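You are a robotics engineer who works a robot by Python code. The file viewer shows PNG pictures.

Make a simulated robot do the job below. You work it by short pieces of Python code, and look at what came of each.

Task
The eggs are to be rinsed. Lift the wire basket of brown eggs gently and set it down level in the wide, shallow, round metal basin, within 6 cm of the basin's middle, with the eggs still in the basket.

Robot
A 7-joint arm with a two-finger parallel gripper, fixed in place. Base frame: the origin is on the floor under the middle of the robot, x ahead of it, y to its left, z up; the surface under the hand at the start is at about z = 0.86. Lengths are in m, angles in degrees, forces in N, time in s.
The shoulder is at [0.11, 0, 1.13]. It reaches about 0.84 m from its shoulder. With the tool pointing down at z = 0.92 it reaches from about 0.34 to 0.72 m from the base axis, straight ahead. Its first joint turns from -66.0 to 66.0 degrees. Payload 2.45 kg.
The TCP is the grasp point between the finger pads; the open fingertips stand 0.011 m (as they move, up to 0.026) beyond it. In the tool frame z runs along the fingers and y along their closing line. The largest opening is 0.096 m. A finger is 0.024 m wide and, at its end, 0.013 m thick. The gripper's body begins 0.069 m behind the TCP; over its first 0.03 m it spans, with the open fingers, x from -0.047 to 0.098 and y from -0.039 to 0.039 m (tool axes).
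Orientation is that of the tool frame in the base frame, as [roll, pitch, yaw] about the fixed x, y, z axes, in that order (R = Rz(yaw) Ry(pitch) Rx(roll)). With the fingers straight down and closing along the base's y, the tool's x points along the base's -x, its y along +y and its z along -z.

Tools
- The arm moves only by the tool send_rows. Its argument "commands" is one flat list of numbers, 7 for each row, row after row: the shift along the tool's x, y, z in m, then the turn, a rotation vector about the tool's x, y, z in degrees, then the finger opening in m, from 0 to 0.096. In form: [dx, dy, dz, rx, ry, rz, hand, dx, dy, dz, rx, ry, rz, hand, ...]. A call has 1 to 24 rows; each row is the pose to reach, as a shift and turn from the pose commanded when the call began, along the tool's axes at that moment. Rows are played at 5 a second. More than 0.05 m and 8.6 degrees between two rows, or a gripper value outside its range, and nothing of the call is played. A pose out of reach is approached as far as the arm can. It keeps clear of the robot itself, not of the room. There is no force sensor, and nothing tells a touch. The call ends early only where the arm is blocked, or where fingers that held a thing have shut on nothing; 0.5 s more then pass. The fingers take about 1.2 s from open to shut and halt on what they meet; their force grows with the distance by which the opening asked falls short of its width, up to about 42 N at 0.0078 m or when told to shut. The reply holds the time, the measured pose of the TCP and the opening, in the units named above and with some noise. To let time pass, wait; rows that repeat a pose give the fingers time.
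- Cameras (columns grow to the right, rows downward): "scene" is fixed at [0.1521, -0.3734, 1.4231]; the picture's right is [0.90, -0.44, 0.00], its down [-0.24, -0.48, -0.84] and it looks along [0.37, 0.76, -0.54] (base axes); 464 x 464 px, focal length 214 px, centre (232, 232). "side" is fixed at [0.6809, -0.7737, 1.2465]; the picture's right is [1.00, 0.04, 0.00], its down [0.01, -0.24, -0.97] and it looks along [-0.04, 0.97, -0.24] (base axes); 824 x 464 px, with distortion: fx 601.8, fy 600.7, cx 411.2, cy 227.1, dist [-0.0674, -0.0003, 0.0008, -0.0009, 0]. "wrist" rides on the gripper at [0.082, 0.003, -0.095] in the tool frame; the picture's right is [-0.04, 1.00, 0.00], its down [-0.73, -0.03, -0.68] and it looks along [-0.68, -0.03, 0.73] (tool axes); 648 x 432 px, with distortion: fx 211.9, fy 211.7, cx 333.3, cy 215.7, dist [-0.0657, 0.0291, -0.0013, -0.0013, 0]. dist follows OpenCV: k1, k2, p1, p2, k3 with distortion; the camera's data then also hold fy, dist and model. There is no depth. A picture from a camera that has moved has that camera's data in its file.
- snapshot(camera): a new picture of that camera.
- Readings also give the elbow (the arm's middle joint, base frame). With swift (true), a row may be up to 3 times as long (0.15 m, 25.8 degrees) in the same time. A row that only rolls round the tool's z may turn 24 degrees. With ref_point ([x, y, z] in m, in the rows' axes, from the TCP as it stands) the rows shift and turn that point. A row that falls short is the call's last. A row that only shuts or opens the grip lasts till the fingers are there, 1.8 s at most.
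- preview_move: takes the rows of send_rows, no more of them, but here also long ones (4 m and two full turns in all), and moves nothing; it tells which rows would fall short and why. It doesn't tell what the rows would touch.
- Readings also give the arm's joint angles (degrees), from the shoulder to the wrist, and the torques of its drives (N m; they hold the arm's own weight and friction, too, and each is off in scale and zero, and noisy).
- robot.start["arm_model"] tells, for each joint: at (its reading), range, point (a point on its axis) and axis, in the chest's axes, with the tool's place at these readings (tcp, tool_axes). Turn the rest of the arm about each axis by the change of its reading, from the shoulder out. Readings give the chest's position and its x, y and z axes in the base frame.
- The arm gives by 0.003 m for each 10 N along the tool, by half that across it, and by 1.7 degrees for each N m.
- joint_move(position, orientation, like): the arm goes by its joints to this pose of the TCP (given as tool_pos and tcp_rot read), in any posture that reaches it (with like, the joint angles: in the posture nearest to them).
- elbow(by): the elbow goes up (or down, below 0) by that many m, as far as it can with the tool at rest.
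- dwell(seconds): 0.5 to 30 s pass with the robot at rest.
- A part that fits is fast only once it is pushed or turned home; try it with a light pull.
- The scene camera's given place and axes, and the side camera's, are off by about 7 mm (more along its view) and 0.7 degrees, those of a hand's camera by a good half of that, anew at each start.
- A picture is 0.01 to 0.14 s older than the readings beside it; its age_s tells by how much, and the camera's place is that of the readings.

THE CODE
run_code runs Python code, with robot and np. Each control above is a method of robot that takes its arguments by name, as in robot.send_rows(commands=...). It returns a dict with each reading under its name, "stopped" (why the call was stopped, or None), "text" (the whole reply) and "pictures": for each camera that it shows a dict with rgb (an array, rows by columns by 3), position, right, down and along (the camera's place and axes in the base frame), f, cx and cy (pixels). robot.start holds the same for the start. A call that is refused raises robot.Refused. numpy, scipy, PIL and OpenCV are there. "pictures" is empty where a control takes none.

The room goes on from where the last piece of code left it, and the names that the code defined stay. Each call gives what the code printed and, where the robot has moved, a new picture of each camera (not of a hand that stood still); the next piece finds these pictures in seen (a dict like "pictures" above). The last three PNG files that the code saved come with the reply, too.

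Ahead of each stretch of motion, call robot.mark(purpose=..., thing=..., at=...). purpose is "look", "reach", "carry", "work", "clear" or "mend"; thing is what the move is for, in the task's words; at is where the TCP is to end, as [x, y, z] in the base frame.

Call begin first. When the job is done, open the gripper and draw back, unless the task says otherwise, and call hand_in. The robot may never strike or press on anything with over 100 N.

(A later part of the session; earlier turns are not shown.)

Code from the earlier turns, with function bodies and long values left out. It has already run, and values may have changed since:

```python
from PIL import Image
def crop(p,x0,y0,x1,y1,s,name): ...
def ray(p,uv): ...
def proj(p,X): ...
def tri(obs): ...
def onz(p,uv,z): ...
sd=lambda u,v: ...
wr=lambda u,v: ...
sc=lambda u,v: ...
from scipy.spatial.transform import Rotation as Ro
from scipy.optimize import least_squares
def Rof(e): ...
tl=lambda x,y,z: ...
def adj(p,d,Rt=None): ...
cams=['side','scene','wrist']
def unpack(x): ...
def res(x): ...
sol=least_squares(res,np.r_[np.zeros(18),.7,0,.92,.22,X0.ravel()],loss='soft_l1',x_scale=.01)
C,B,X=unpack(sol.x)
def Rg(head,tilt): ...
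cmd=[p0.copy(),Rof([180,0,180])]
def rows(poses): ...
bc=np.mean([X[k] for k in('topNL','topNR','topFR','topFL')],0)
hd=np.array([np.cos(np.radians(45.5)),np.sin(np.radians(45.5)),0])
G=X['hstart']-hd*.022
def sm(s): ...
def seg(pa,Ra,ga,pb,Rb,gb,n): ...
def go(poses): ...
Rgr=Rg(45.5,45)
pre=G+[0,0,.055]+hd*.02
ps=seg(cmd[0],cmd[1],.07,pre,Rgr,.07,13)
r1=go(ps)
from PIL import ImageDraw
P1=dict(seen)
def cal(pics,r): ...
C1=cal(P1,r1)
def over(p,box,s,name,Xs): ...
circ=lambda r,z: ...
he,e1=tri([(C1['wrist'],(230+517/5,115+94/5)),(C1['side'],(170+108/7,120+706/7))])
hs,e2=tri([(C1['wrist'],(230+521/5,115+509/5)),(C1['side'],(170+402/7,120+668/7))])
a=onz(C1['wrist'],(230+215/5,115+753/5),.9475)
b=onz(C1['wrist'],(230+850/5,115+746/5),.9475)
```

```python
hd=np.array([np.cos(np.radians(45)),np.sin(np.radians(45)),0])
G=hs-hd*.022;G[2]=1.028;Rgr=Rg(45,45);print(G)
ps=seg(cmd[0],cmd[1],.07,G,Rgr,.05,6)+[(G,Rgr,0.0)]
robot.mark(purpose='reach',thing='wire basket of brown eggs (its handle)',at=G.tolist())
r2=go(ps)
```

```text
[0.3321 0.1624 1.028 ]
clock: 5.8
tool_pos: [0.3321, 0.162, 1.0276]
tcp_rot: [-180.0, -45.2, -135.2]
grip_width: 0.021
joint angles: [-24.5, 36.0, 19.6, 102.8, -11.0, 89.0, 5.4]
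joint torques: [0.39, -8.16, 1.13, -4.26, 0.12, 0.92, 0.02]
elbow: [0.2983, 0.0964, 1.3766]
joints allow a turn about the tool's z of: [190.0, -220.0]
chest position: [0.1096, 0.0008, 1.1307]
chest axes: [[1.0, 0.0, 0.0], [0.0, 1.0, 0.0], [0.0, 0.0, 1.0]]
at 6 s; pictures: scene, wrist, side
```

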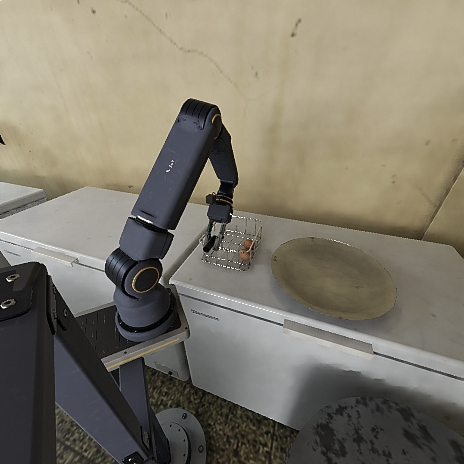

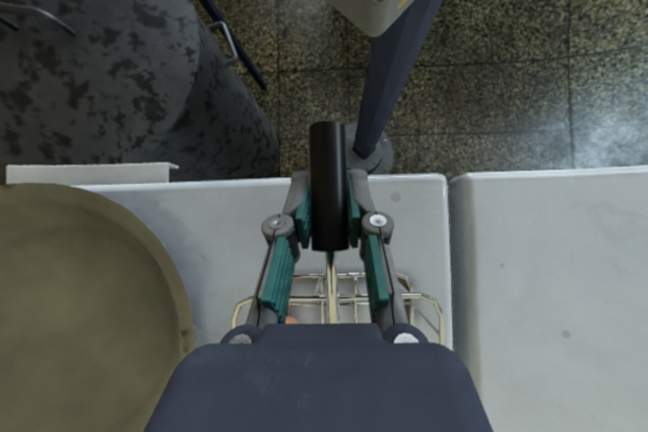

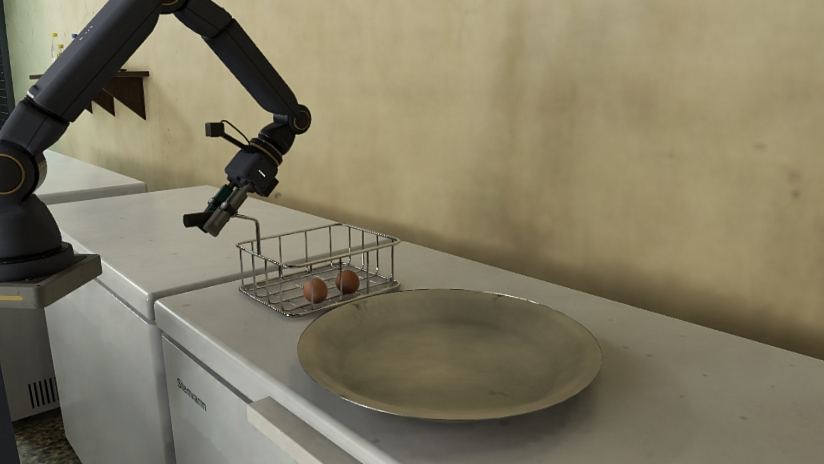

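```python
P2=dict(seen)
L=float((bc-G)@hd);print(L,(bc-G)@np.cross([0,0,1],hd))
h2=30;hh=np.array([np.cos(np.radians(h2)),np.sin(np.radians(h2)),0])
D=np.array([B[0],B[1],1.033])-hh*L
robot.mark(purpose='carry',thing='wire basket of brown eggs',at=D.tolist())
r3=go(seg(cmd[0],cmd[1],0,G+[0,0,.04],Rg(45,43.5),0,7))
```

```text
0.19907872052879066 -0.00014828275688763727
clock: 7.5
tool_pos: [0.3323, 0.1626, 1.0676]
tcp_rot: [-179.8, -43.5, -135.1]
grip_width: 0.021
joint angles: [-23.7, 30.2, 20.4, 102.1, -9.7, 93.4, 4.1]
joint torques: [0.72, -9.05, 1.44, -4.78, 0.16, 1.12, 0.04]
elbow: [0.2761, 0.0816, 1.3939]
joints allow a turn about the tool's z of: [190.0, -220.0]
chest position: [0.1096, 0.0008, 1.1307]
chest axes: [[1.0, 0.0, 0.0], [0.0, 1.0, 0.0], [0.0, 0.0, 1.0]]
at 8 s; pictures: scene, wrist, side
```

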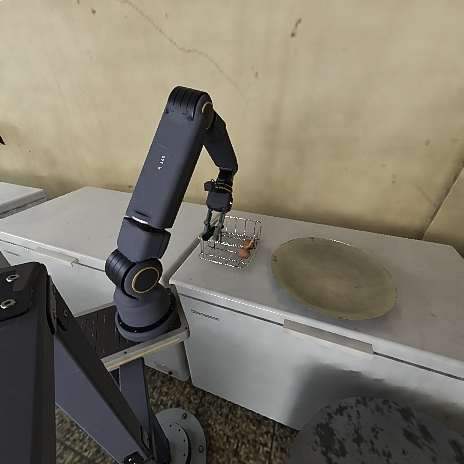

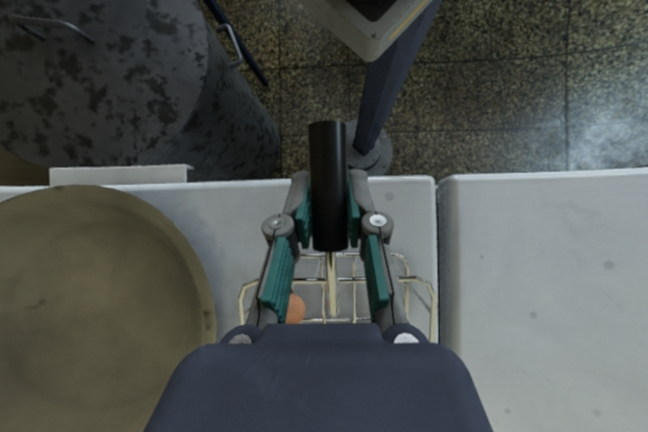

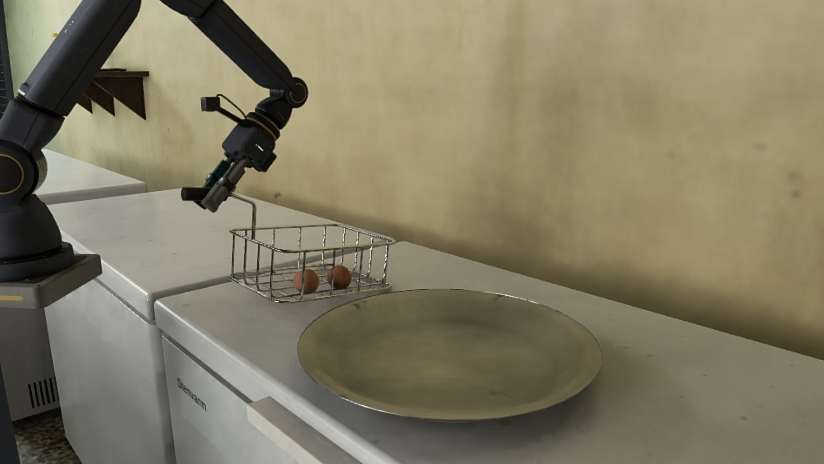

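```python
P3=dict(seen);C3=cal(P3,r3);C2=cal(P2,r2)
over(C3['side'],(170,150,420,330),5,'a.png',list(X.values())+[r3['tool_pos']])
crop(P2['wrist'],220,110,450,350,4,'b.png')
crop(P3['wrist'],220,110,450,350,4,'c.png')
tq=[]
for i in range(3):
    s=robot.snapshot(camera='side');print(s['text'])
```

```text
taken
taken
taken
at 8 s; pictures: a.png, b.png, c.png
```

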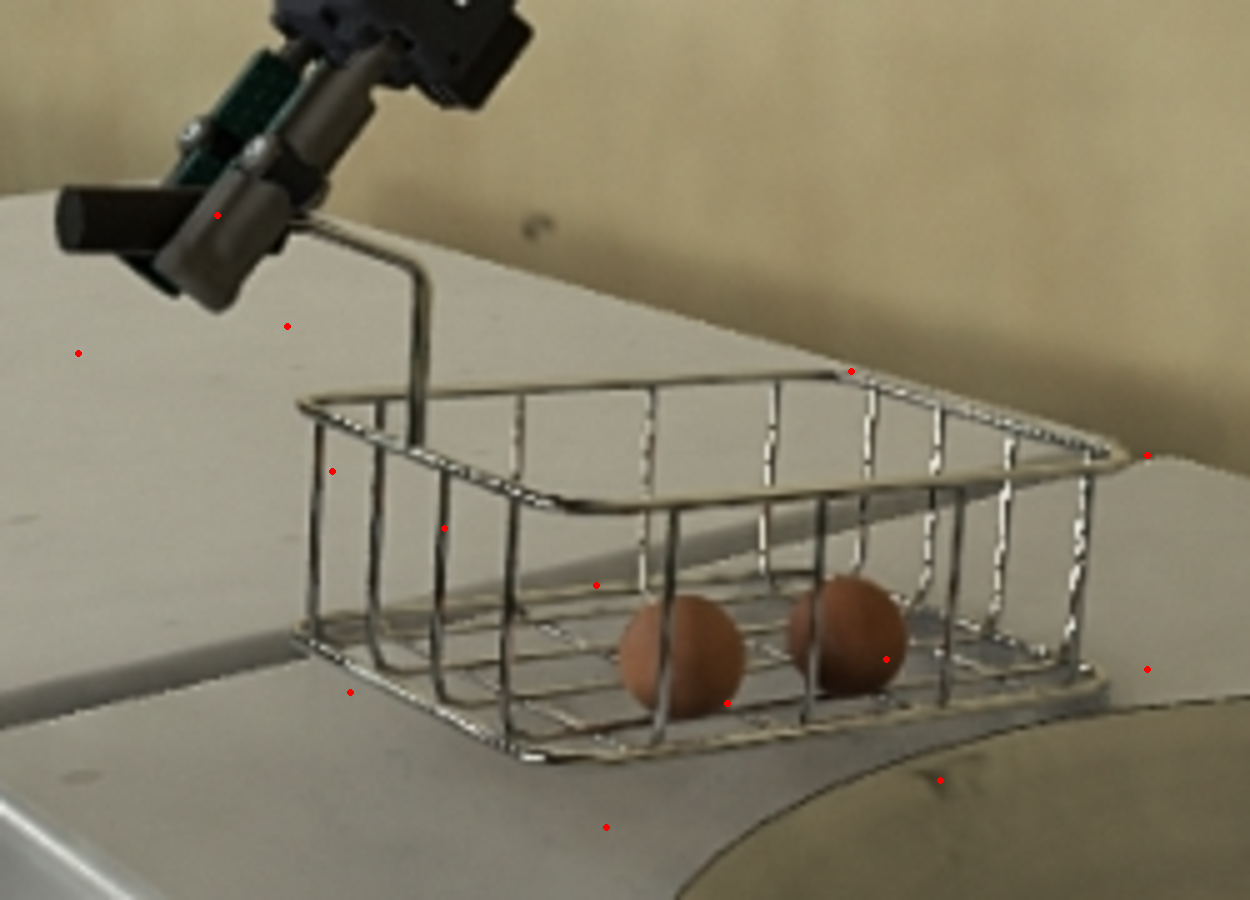

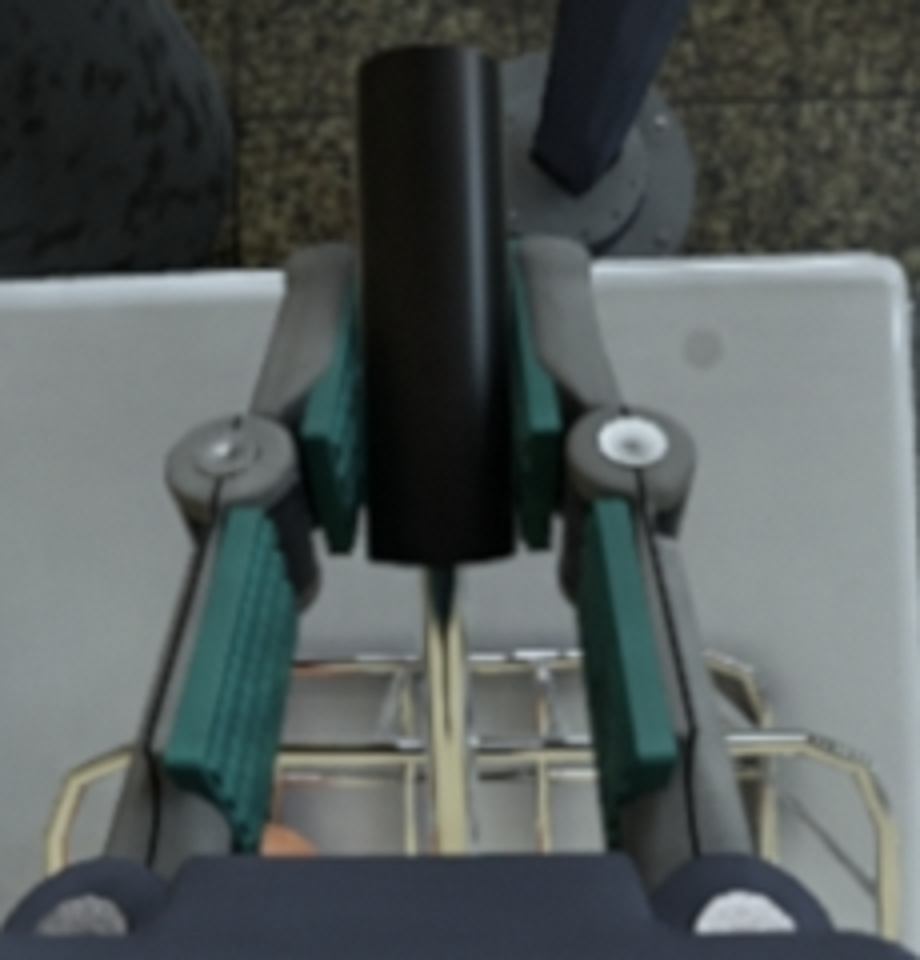

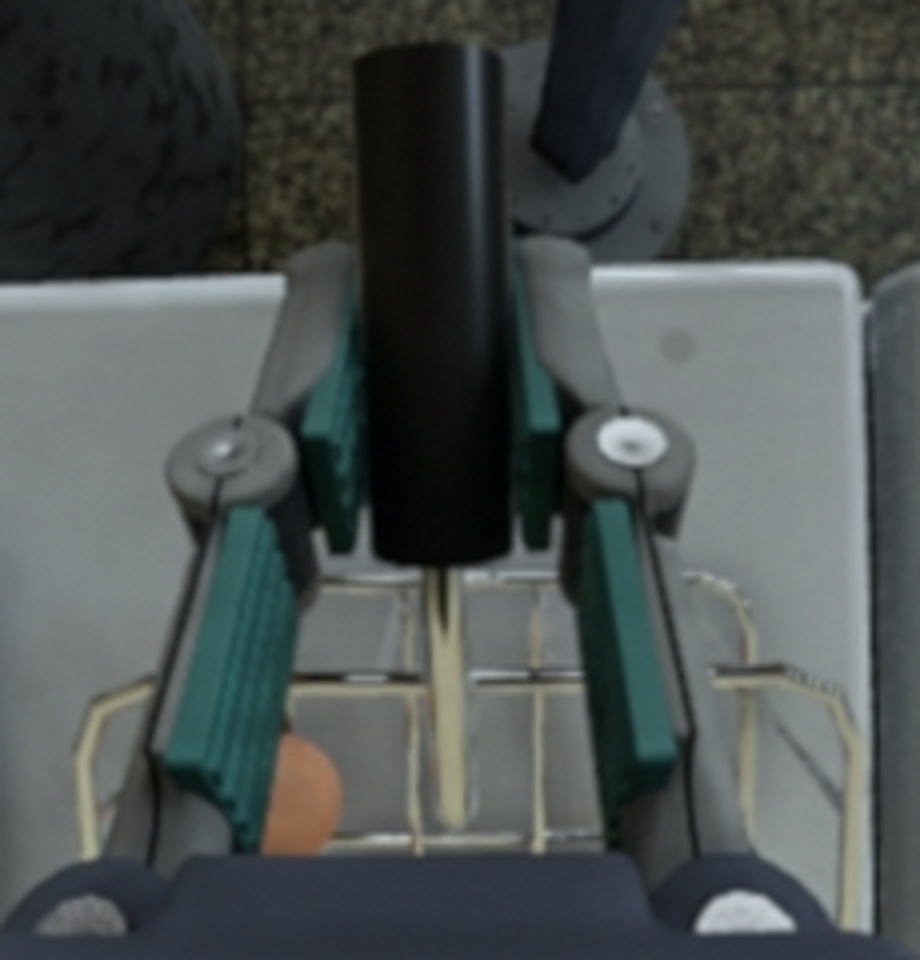

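```python
s3={'topNL':(299,403),'topFR':(1127,457),'topFL':(835,374),'botNL':(293,635),'botNR':(535,757),'botFR':(1108,683),'hend':(70,218),'hjoin':(416,450)}
def fitpose(ob,x0,extra=None):
    def f(x):
        R=Ro.from_rotvec(x[3:]).as_matrix();r=[]
        for cam,Y,uv in ob: r+=list(proj(cam,R@(Y-G)+x[:3])[0]-uv)
        if extra is not None: r+=list((x[:3]-extra)/.001)
        return r
    s=least_squares(f,x0,loss='soft_l1');return s.x,s.cost
x,c=fitpose([(C3['side'],X[k],(170+u/5,150+v/5)) for k,(u,v) in s3.items()],np.r_[G,0,0,0],np.array(r3['tool_pos']))
lat=np.cross([0,0,1],hd)
print(x[:3],c,'roll,pitch,yaw',np.degrees([x[3:]@hd,x[3:]@lat,x[5]]))
R=Ro.from_rotvec(x[3:]).as_matrix()
for k in('botNL','botNR','botFR'):print(k,R@(X[k]-G)+x[:3])
loc=lambda Y:np.array([(Y-bc)@hd,(Y-bc)@lat,Y[2]])
for u,v in[(410,256),(549,228),(678,202),(799,178)]:
    print('side',loc(onz(C['side'],(170+u/5,190+v/5),.9475)))
for u,v in[(735,152),(835,243),(925,315),(1005,385)]:
    print('wrist',loc(onz(C['wrist'],(100+u/4,80+v/4),.9475)))
```

```text
[0.332  0.1623 1.0668] 4.635137762366388 roll,pitch,yaw [-0.4102  7.04   -0.3603]
botNL [0.3104 0.2681 0.8907]
botNR [0.4374 0.1385 0.8929]
botFR [0.6092 0.3031 0.8639]
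side [-0.0864  0.0945  0.9475]
side [-0.0255  0.0954  0.9475]
side [0.0349 0.0963 0.9475]
side [0.095  0.0967 0.9475]
wrist [-0.0918  0.102   0.9475]
wrist [-0.0394  0.0994  0.9475]
wrist [0.011  0.1004 0.9475]
wrist [0.0636 0.0992 0.9475]
at 8 s; pictures: none, as the robot has not moved
```

```python
G2=G-hd*.0234
robot.mark(purpose='mend',thing='wire basket of brown eggs',at=G2.tolist())
ps=seg(cmd[0],cmd[1],0,G2,Rg(45,36.5),0,8)
ps+=[(G2,Rg(45,36.5),0),(G2,Rg(45,36.5),.05)]
r4=go(ps)
```

```text
clock: 10.4
tool_pos: [0.3157, 0.1462, 1.0282]
tcp_rot: [179.9, -36.4, -134.9]
grip_width: 0.0505
joint angles: [-21.8, 26.9, 20.4, 113.6, -10.2, 78.2, 3.6]
joint torques: [0.7, -7.31, 1.06, -4.12, 0.09, 0.78, 0.01]
elbow: [0.2623, 0.0717, 1.4068]
joints allow a turn about the tool's z of: [190.0, -230.0]
chest position: [0.1096, 0.0008, 1.1307]
chest axes: [[1.0, 0.0, 0.0], [0.0, 1.0, 0.0], [0.0, 0.0, 1.0]]
at 10 s; pictures: scene, wrist, side
```

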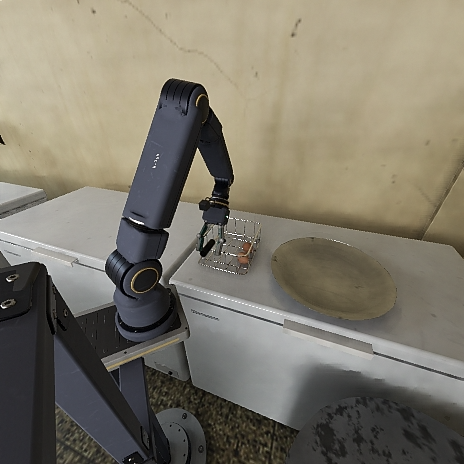

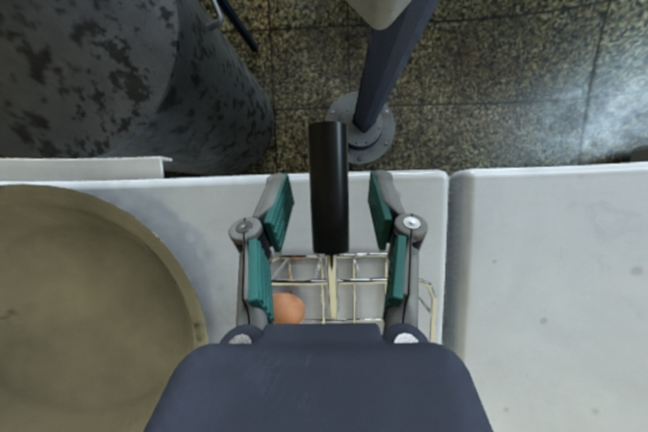

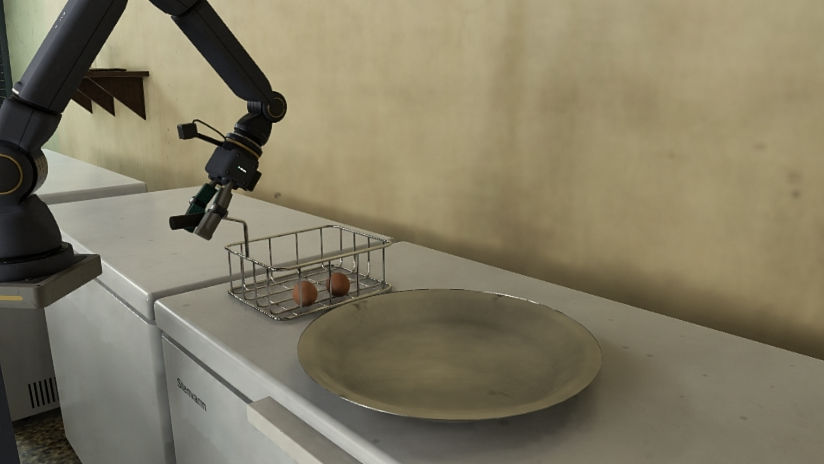

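```python
P4=dict(seen);C4=cal(P4,r4)
sh=-hd*.0234;bc2=bc+sh
W=[bc2+hd*a+lat*.098 for a in(-.09,-.03,.03,.09)]
over(C4['side'],(160,190,410,330),5,'a.png',[v+sh for k,v in X.items() if k not in('m1','m2','spot')]+W)
K=W[1].copy();K[2]=.932;print(K)
for h2 in(45,30,15):
    hh=np.array([np.cos(np.radians(h2)),np.sin(np.radians(h2)),0]);ll=np.cross([0,0,1],hh)
    D=np.array([B[0],B[1],.936])-hh*.03+ll*.098
    print(h2,D,robot.preview_move(commands=rows([(G2+[0,0,.06],Rg(45,33),.05),(K+[0,0,.08],Rg(45,0),.05),(K,Rg(45,0),.05),(K+[0,0,.08],Rg(45,0),.05),(D+[0,0,.08],Rg(h2,0),.05),(D,Rg(h2,0),.05),(D+[0,0,.2],Rg(h2,0),.05)]))['text'])
```

```text
[0.3659 0.3346 0.932 ]
45 [0.6177 0.0468 0.936 ] every row is in reach
30 [0.6332 0.0685 0.936 ] every row is in reach
15 [0.6539 0.0856 0.936 ] every row is in reach
at 10 s; pictures: scene, wrist, side, a.png
```

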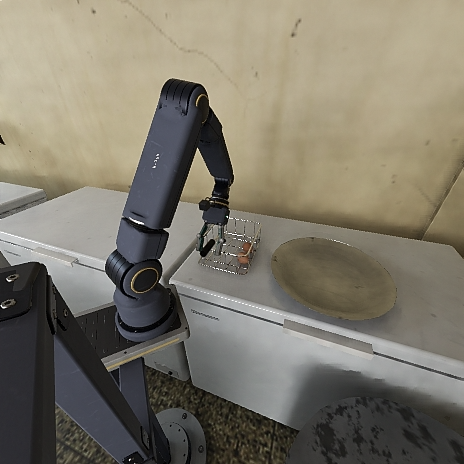

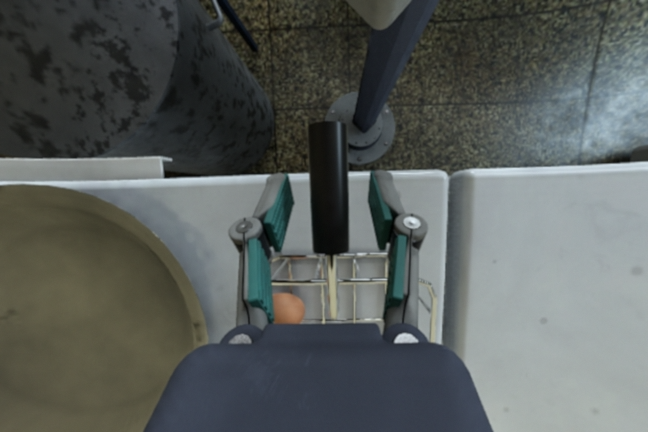

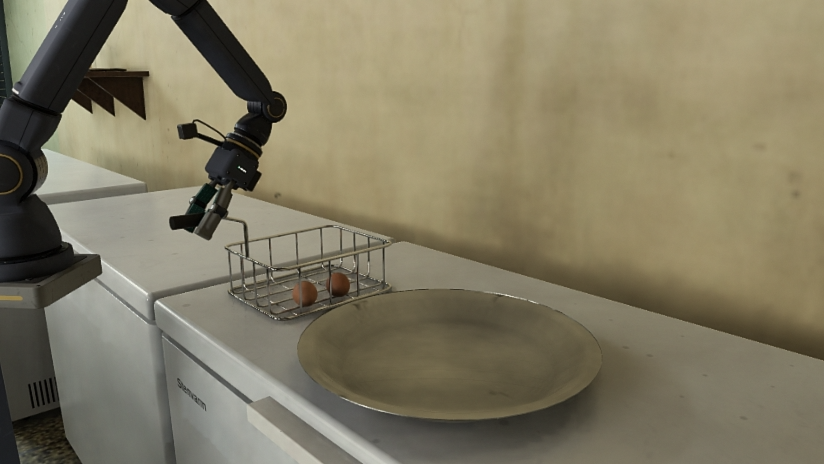

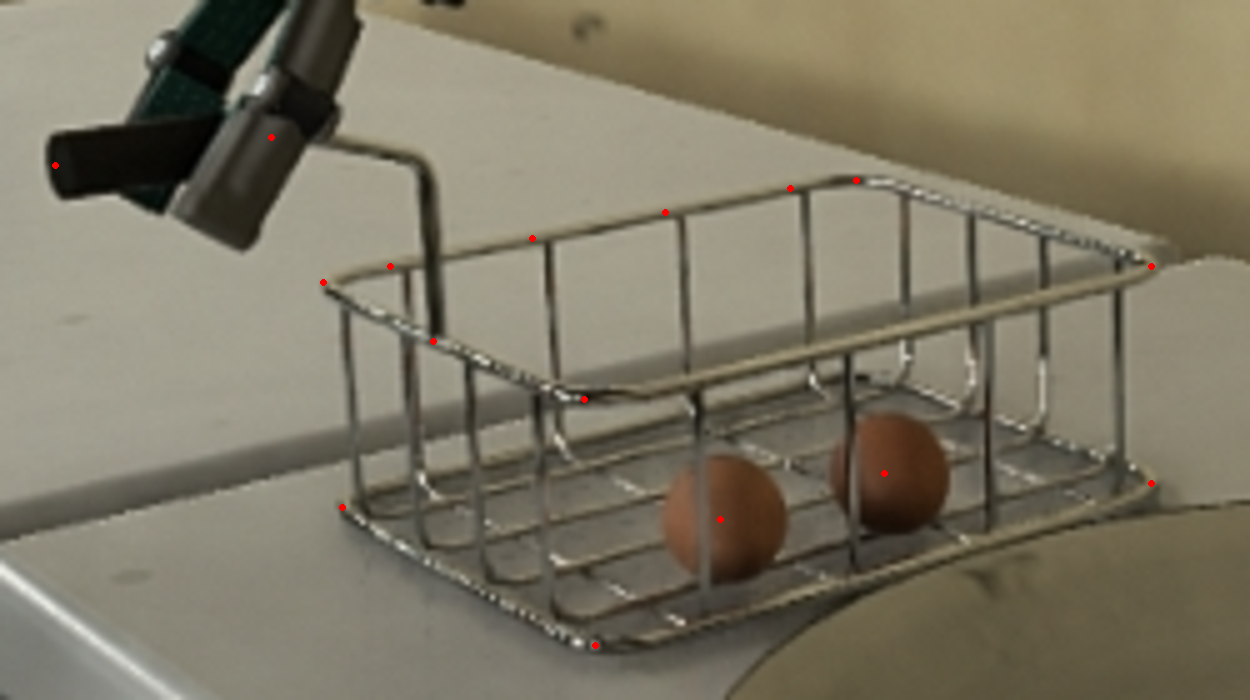

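```python
K=bc2-hd*.029+lat*.094;K[2]=.932
n=14;ps=[]
zs=np.interp(np.arange(1,n+1),[0,1,2,3,4,5,6,7,8,9,10,11,12,13,14],[1.028,1.035,1.05,1.068,1.08,1.086,1.086,1.081,1.071,1.057,1.041,1.026,1.013,1.004,1.0])
for i in range(1,n+1):
    s=sm(np.clip((i-3)/10,0,1))
    p=G2+(K-G2)*s;p[2]=zs[i-1]
    ps.append((p,Rg(45,36.5*(1-sm(np.clip((i-1)/12,0,1)))),.05))
robot.mark(purpose='mend',thing='wire basket of brown eggs (its long side)',at=K.tolist())
r5=go(ps)
```

```text
clock: 13.6
tool_pos: [0.3704, 0.3346, 0.9979]
tcp_rot: [179.8, -0.1, -134.9]
grip_width: 0.0505
joint angles: [-35.0, 31.6, 22.1, 102.6, -14.9, 48.8, 19.0]
joint torques: [0.98, -8.77, 1.44, -5.12, 0.05, -0.19, 0.0]
elbow: [0.2607, 0.1212, 1.3911]
joints allow a turn about the tool's z of: [170.0, -230.0]
chest position: [0.1096, 0.0008, 1.1307]
chest axes: [[1.0, 0.0, 0.0], [0.0, 1.0, 0.0], [0.0, 0.0, 1.0]]
at 14 s; pictures: scene, wrist, side
```

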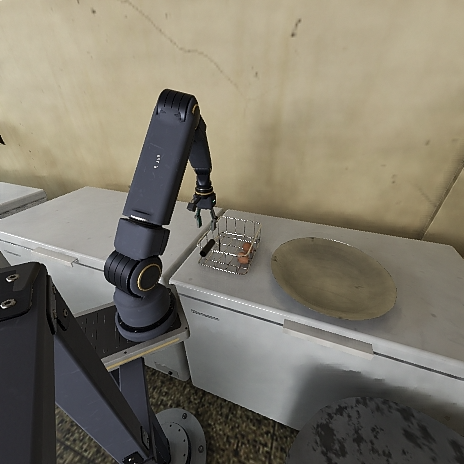

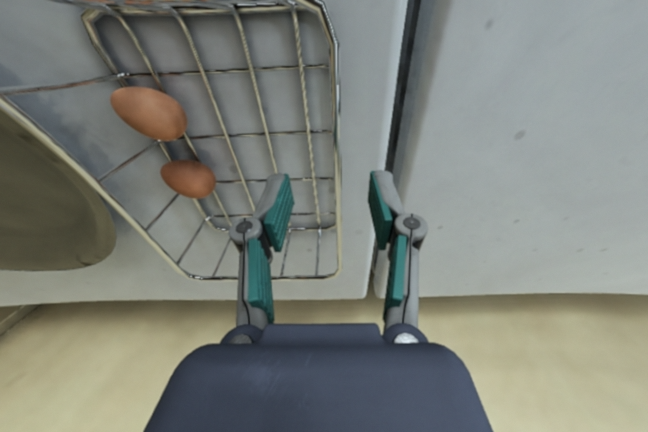

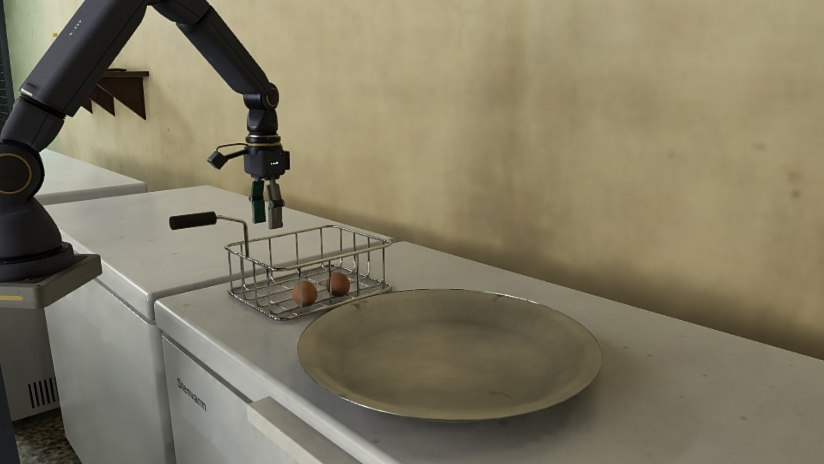

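```python
P5=dict(seen);C5=cal(P5,r5)
W=[bc2+hd*a+lat*.094 for a in(-.089,-.029,.031,.091)]
Wb=[np.r_[w[:2],.864] for w in W]
over(C5['wrist'],(240,0,420,300),4,'a.png',W+Wb)
over(C5['side'],(210,170,330,310),7,'b.png',W+Wb+[r5['tool_pos']])
for v in(60,100,160,220,260):
    print(v,np.asarray(P5['wrist']['rgb'])[v,330:346].astype(int)@[1,0,-1])
```

```text
60 [ 21  29  27  20   8  -3  -9  -9 -10  -9  -9  -9  -9 -10 -10 -10]
100 [  3   9  17  22  19   7  -7 -16 -18 -14 -10  -9  -9  -8  -8  -8]
160 [ 4  4  5  8 14 19 19 14 11  9  6  0 -5 -6 -7 -7]
220 [ 3  3  4  4  6 11 18 24 28 27 25 18  8  1 -4 -4]
260 [ 1  2  2  1  0  1  5 12 21 25 22 14  6  0  0 -1]
at 14 s; pictures: a.png, b.png
```

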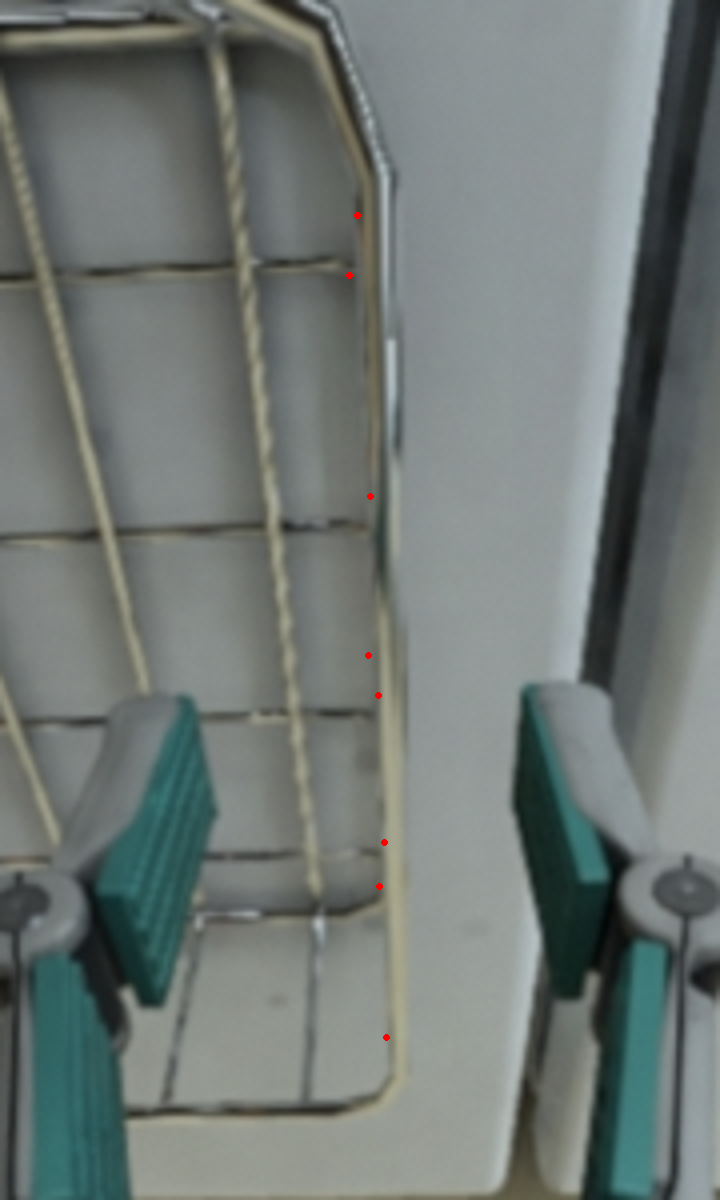

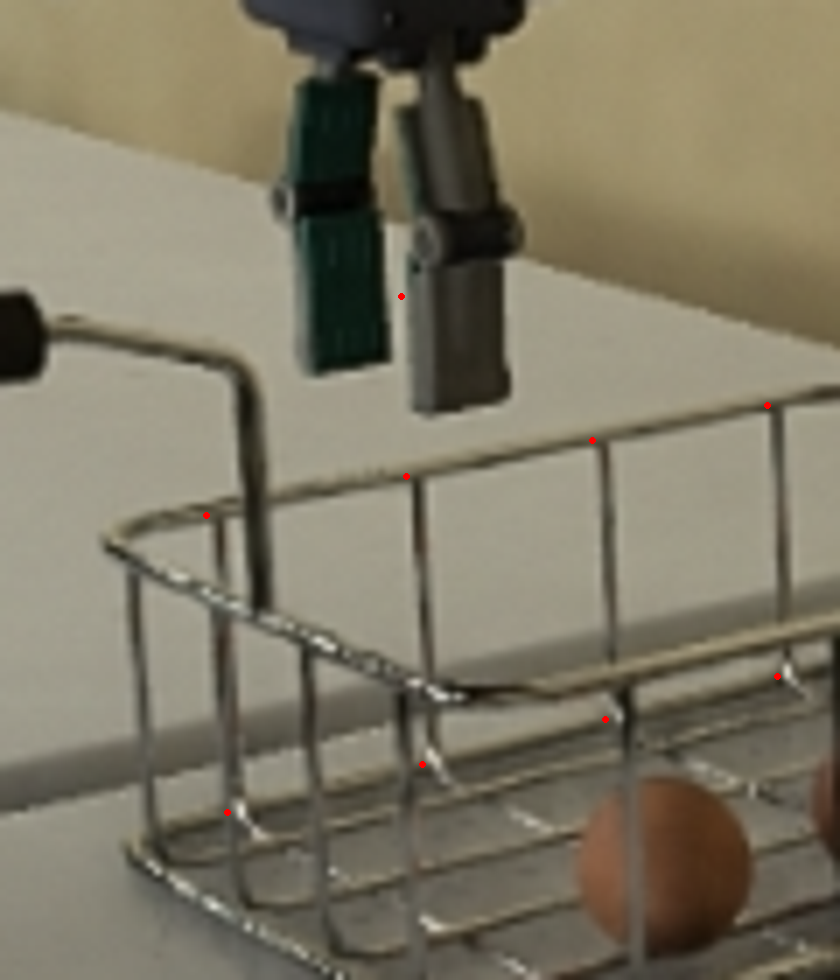

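```python
K=bc2-hd*.027+lat*.0965;K[2]=.9365
robot.mark(purpose='reach',thing='wire basket of brown eggs (its long side)',at=K.tolist())
r6=go(seg(cmd[0],cmd[1],.05,K,Rg(45,0),.028,6)+[(K,Rg(45,0),0.)])
```

```text
clock: 16.2
tool_pos: [0.3694, 0.3366, 0.9356]
tcp_rot: [-179.9, -0.2, -134.9]
grip_width: 0.0039
joint angles: [-38.2, 39.1, 18.9, 104.0, -18.5, 40.1, 22.4]
joint torques: [1.11, -9.28, 1.08, -5.12, -0.15, -0.08, 0.06]
elbow: [0.279, 0.1445, 1.3615]
joints allow a turn about the tool's z of: [170.0, -230.0]
chest position: [0.1096, 0.0008, 1.1307]
chest axes: [[1.0, 0.0, 0.0], [0.0, 1.0, 0.0], [0.0, 0.0, 1.0]]
at 16 s; pictures: scene, wrist, side
```

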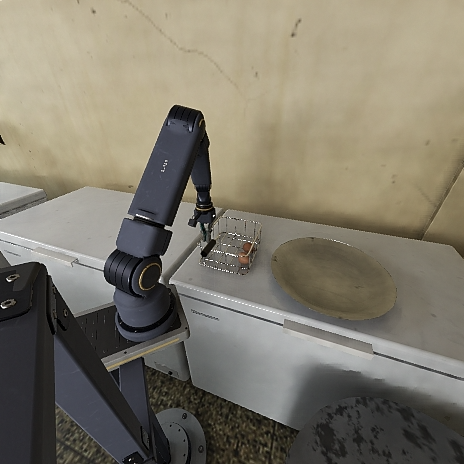

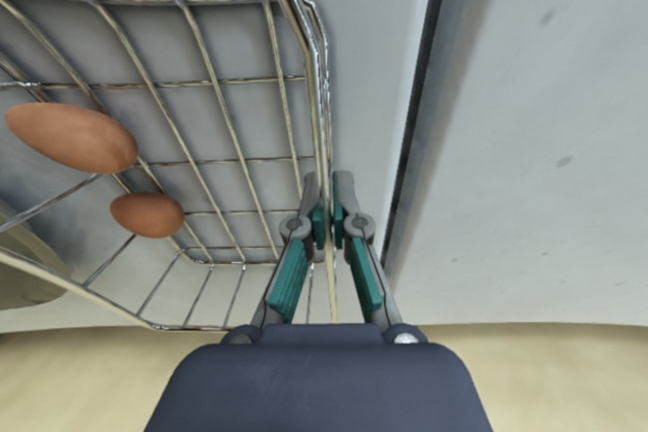

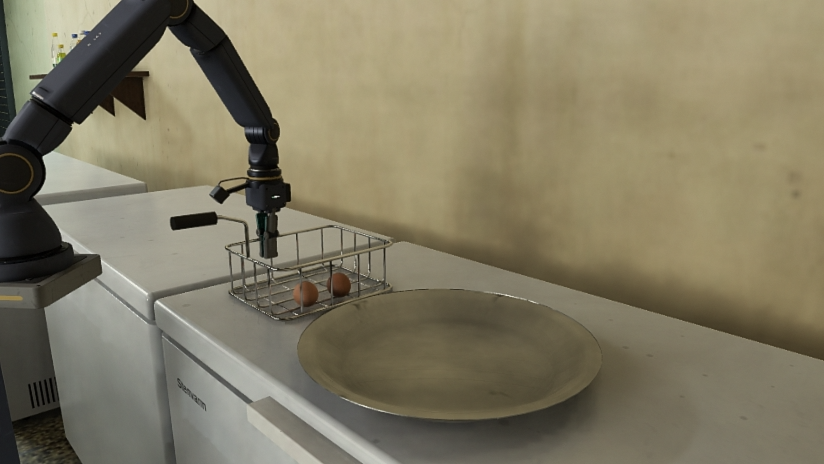

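```python
P6=dict(seen);C6=cal(P6,r6)
D=np.array([B[0],B[1],.94])-hd*.027+lat*.0965
robot.mark(purpose='carry',thing='wire basket of brown eggs',at=D.tolist())
Rr=lambda a:Ro.from_rotvec(hd*np.radians(a)).as_matrix()
r7=go(seg(cmd[0],cmd[1],0,K+[0,0,.03],Rr(-1.5)@Rg(45,0),0,6))
```

```text
clock: 17.8
tool_pos: [0.3692, 0.3354, 0.9661]
tcp_rot: [-178.5, 0.0, -134.9]
grip_width: 0.0039
joint angles: [-38.6, 35.1, 19.3, 103.5, -17.8, 44.6, 22.5]
joint torques: [1.07, -10.87, 1.34, -6.12, -0.51, 0.04, 0.0]
elbow: [0.2646, 0.1368, 1.3789]
joints allow a turn about the tool's z of: [170.0, -230.0]
chest position: [0.1097, 0.0008, 1.1307]
chest axes: [[1.0, 0.0, -0.0001], [0.0, 1.0, 0.0], [0.0001, 0.0, 1.0]]
at 18 s; pictures: scene, wrist, side
```

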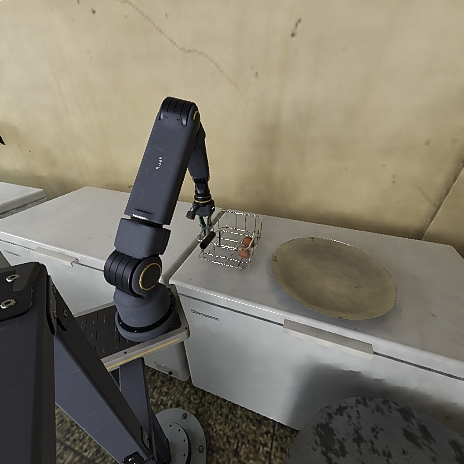

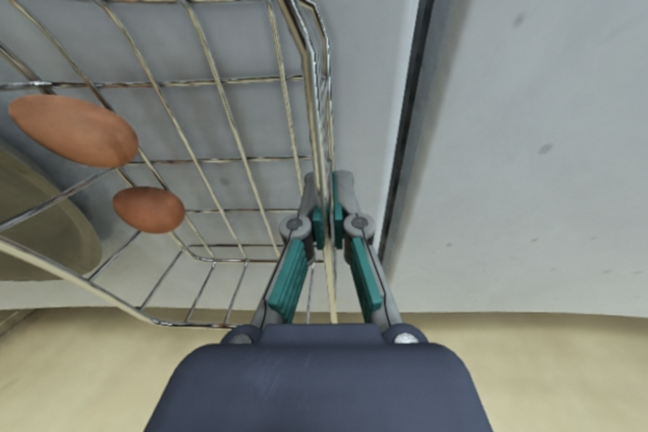

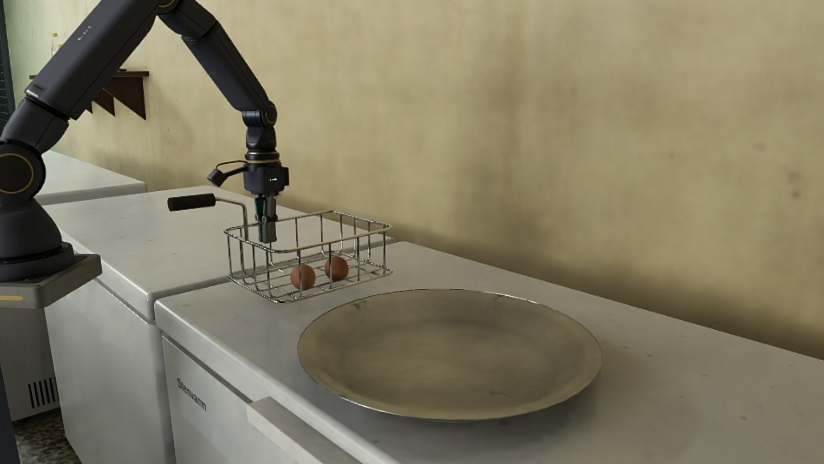

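```python
P7=dict(seen);C7=cal(P7,r7)
BK=[v+sh for k,v in X.items() if k not in('m1','m2','spot')]
d=np.array(r7['tool_pos'])-np.array(r6['tool_pos'])
over(C7['side'],(160,180,410,330),5,'a.png',[v+d for v in BK])
over(C6['side'],(160,180,410,330),5,'b.png',BK)
over(C7['scene'],(185,195,280,285),10,'c.png',[v+d for v in BK])
```

```text
at 18 s; pictures: a.png, b.png, c.png
```

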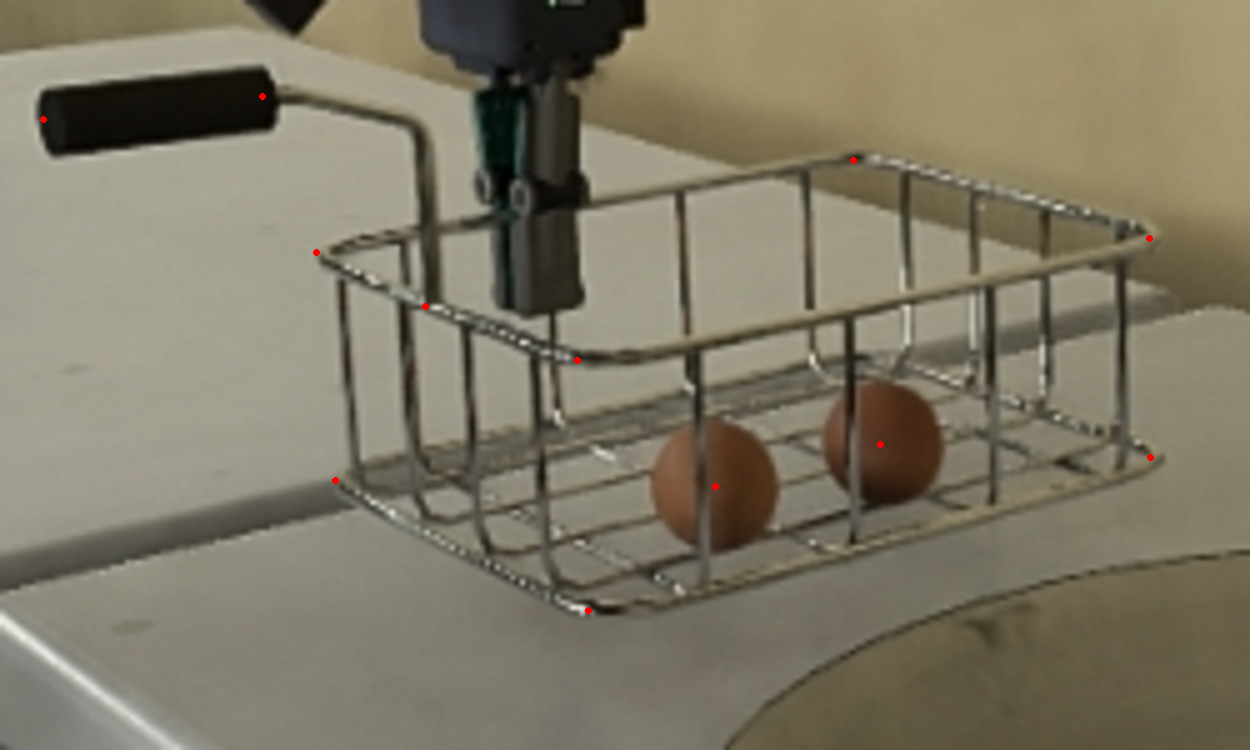

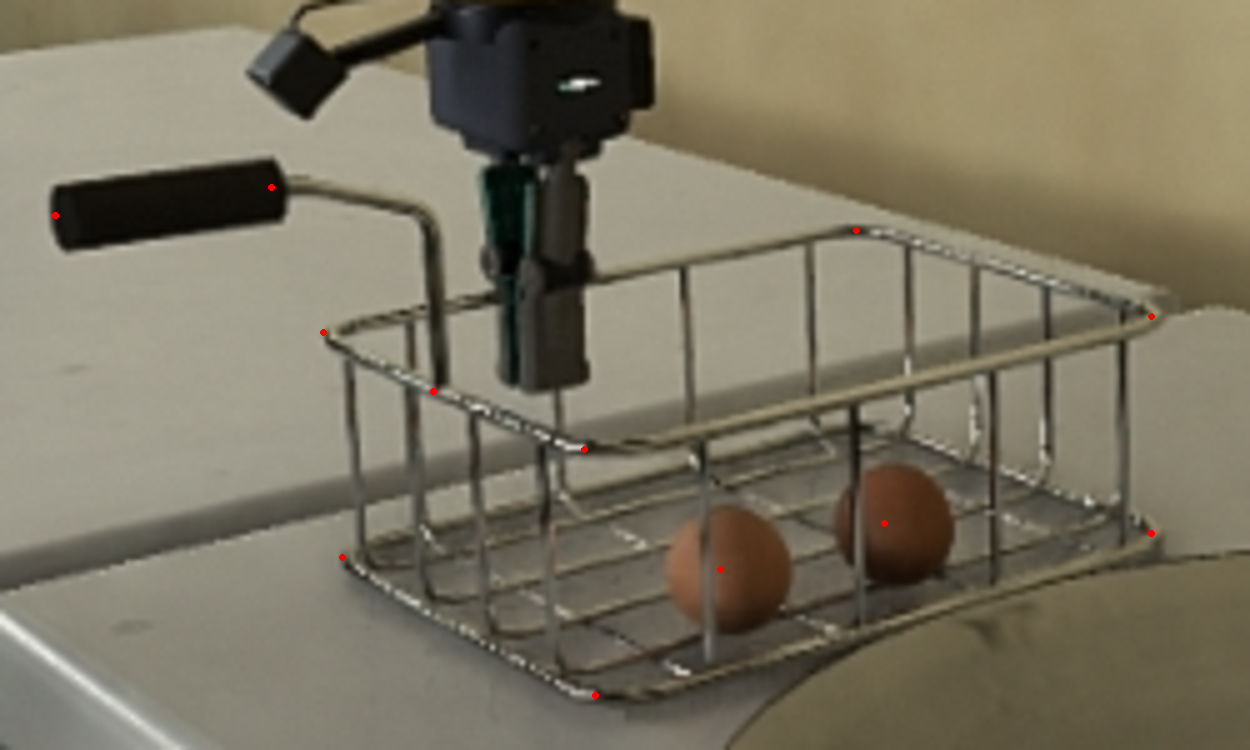

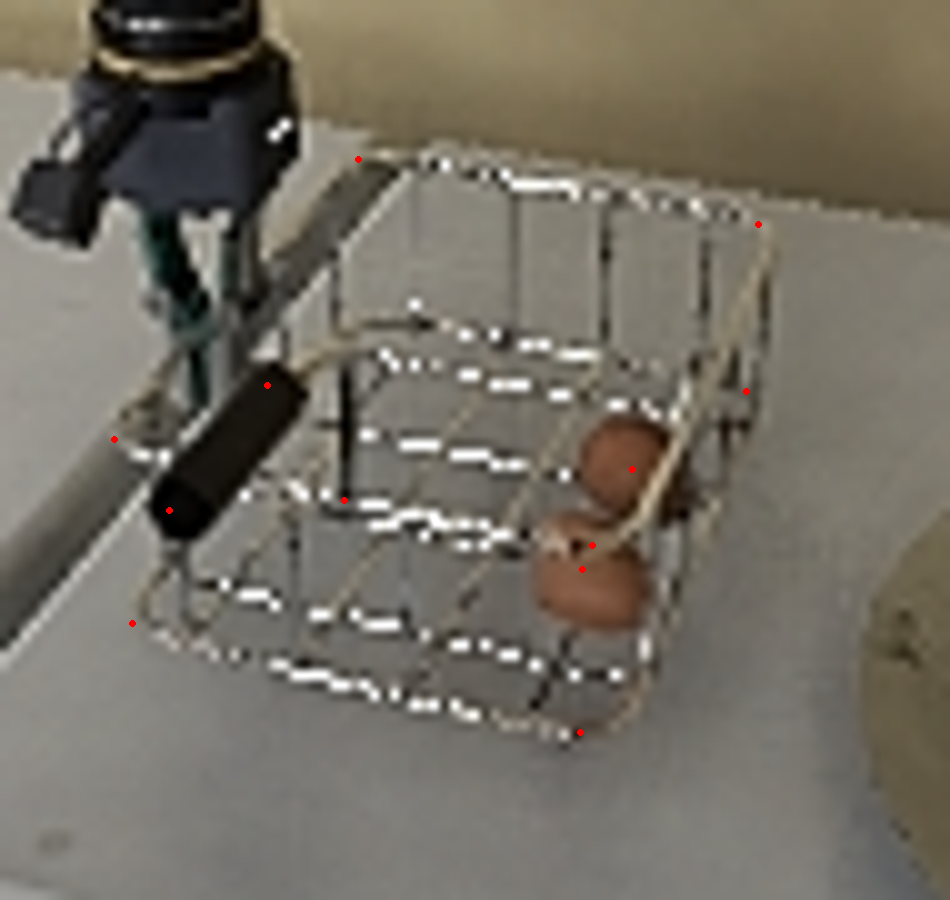

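```python
D=np.array([B[0],B[1],.94])-hd*.027+lat*.098
n=24;a=cmd[0].copy();Rc=cmd[1].copy();ps=[]
for i in range(1,n+1):
    p=a+(D-a)*sm(np.clip((i-1)/21,0,1))
    p[2]=a[2]+(1.012-a[2])*sm(min(i/7,1))-(1.012-.965)*sm(np.clip((i-17)/7,0,1))
    ps.append((p,Rc,0.))
robot.mark(purpose='carry',thing='wire basket of brown eggs',at=D.tolist())
r8=go(ps)
```

```text
clock: 22.8
tool_pos: [0.6204, 0.0499, 0.9636]
tcp_rot: [-178.7, 0.0, -134.9]
grip_width: 0.0039
joint angles: [4.7, 47.5, 17.6, 79.6, -17.2, 54.8, -27.7]
joint torques: [0.36, -13.77, 1.39, -7.73, -0.53, -0.5, 0.0]
elbow: [0.3663, -0.0156, 1.3275]
joints allow a turn about the tool's z of: [240.0, -170.0]
chest position: [0.1097, 0.0008, 1.1307]
chest axes: [[1.0, 0.0, -0.0001], [0.0, 1.0, 0.0], [0.0001, 0.0, 1.0]]
at 23 s; pictures: scene, wrist, side
```

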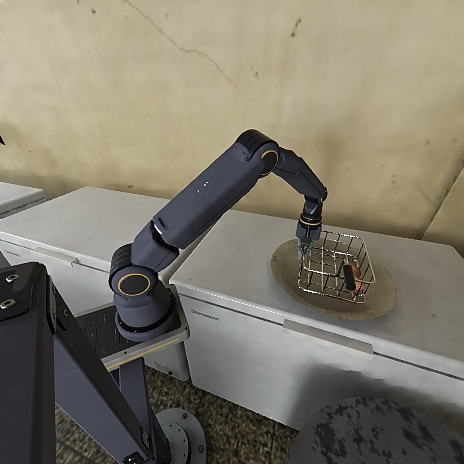

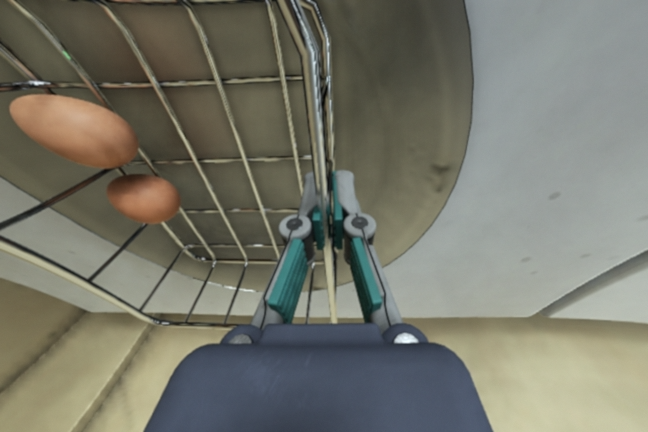

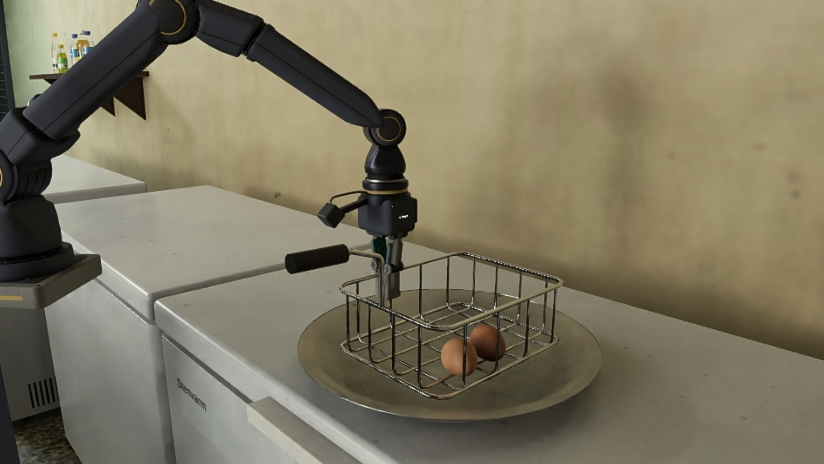

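```python
P8=dict(seen);C8=cal(P8,r8)
d=np.array(r8['tool_pos'])-np.array(r6['tool_pos'])
over(C8['side'],(280,230,620,440),4,'a.png',[v+d for v in BK]+circ(B[3],B[2]))
over(C8['scene'],(260,215,410,330),8,'b.png',[v+d for v in BK]+circ(B[3],B[2]))
over(C8['wrist'],(0,0,648,432),2,'c.png',[c for c in circ(B[3],B[2]) if (np.array(c)-C8['wrist']['position'])@C8['wrist']['along']>.08])
print(bc2+d)
```

```text
[ 0.7074 -0.0002  0.9755]
at 23 s; pictures: a.png, b.png, c.png
```

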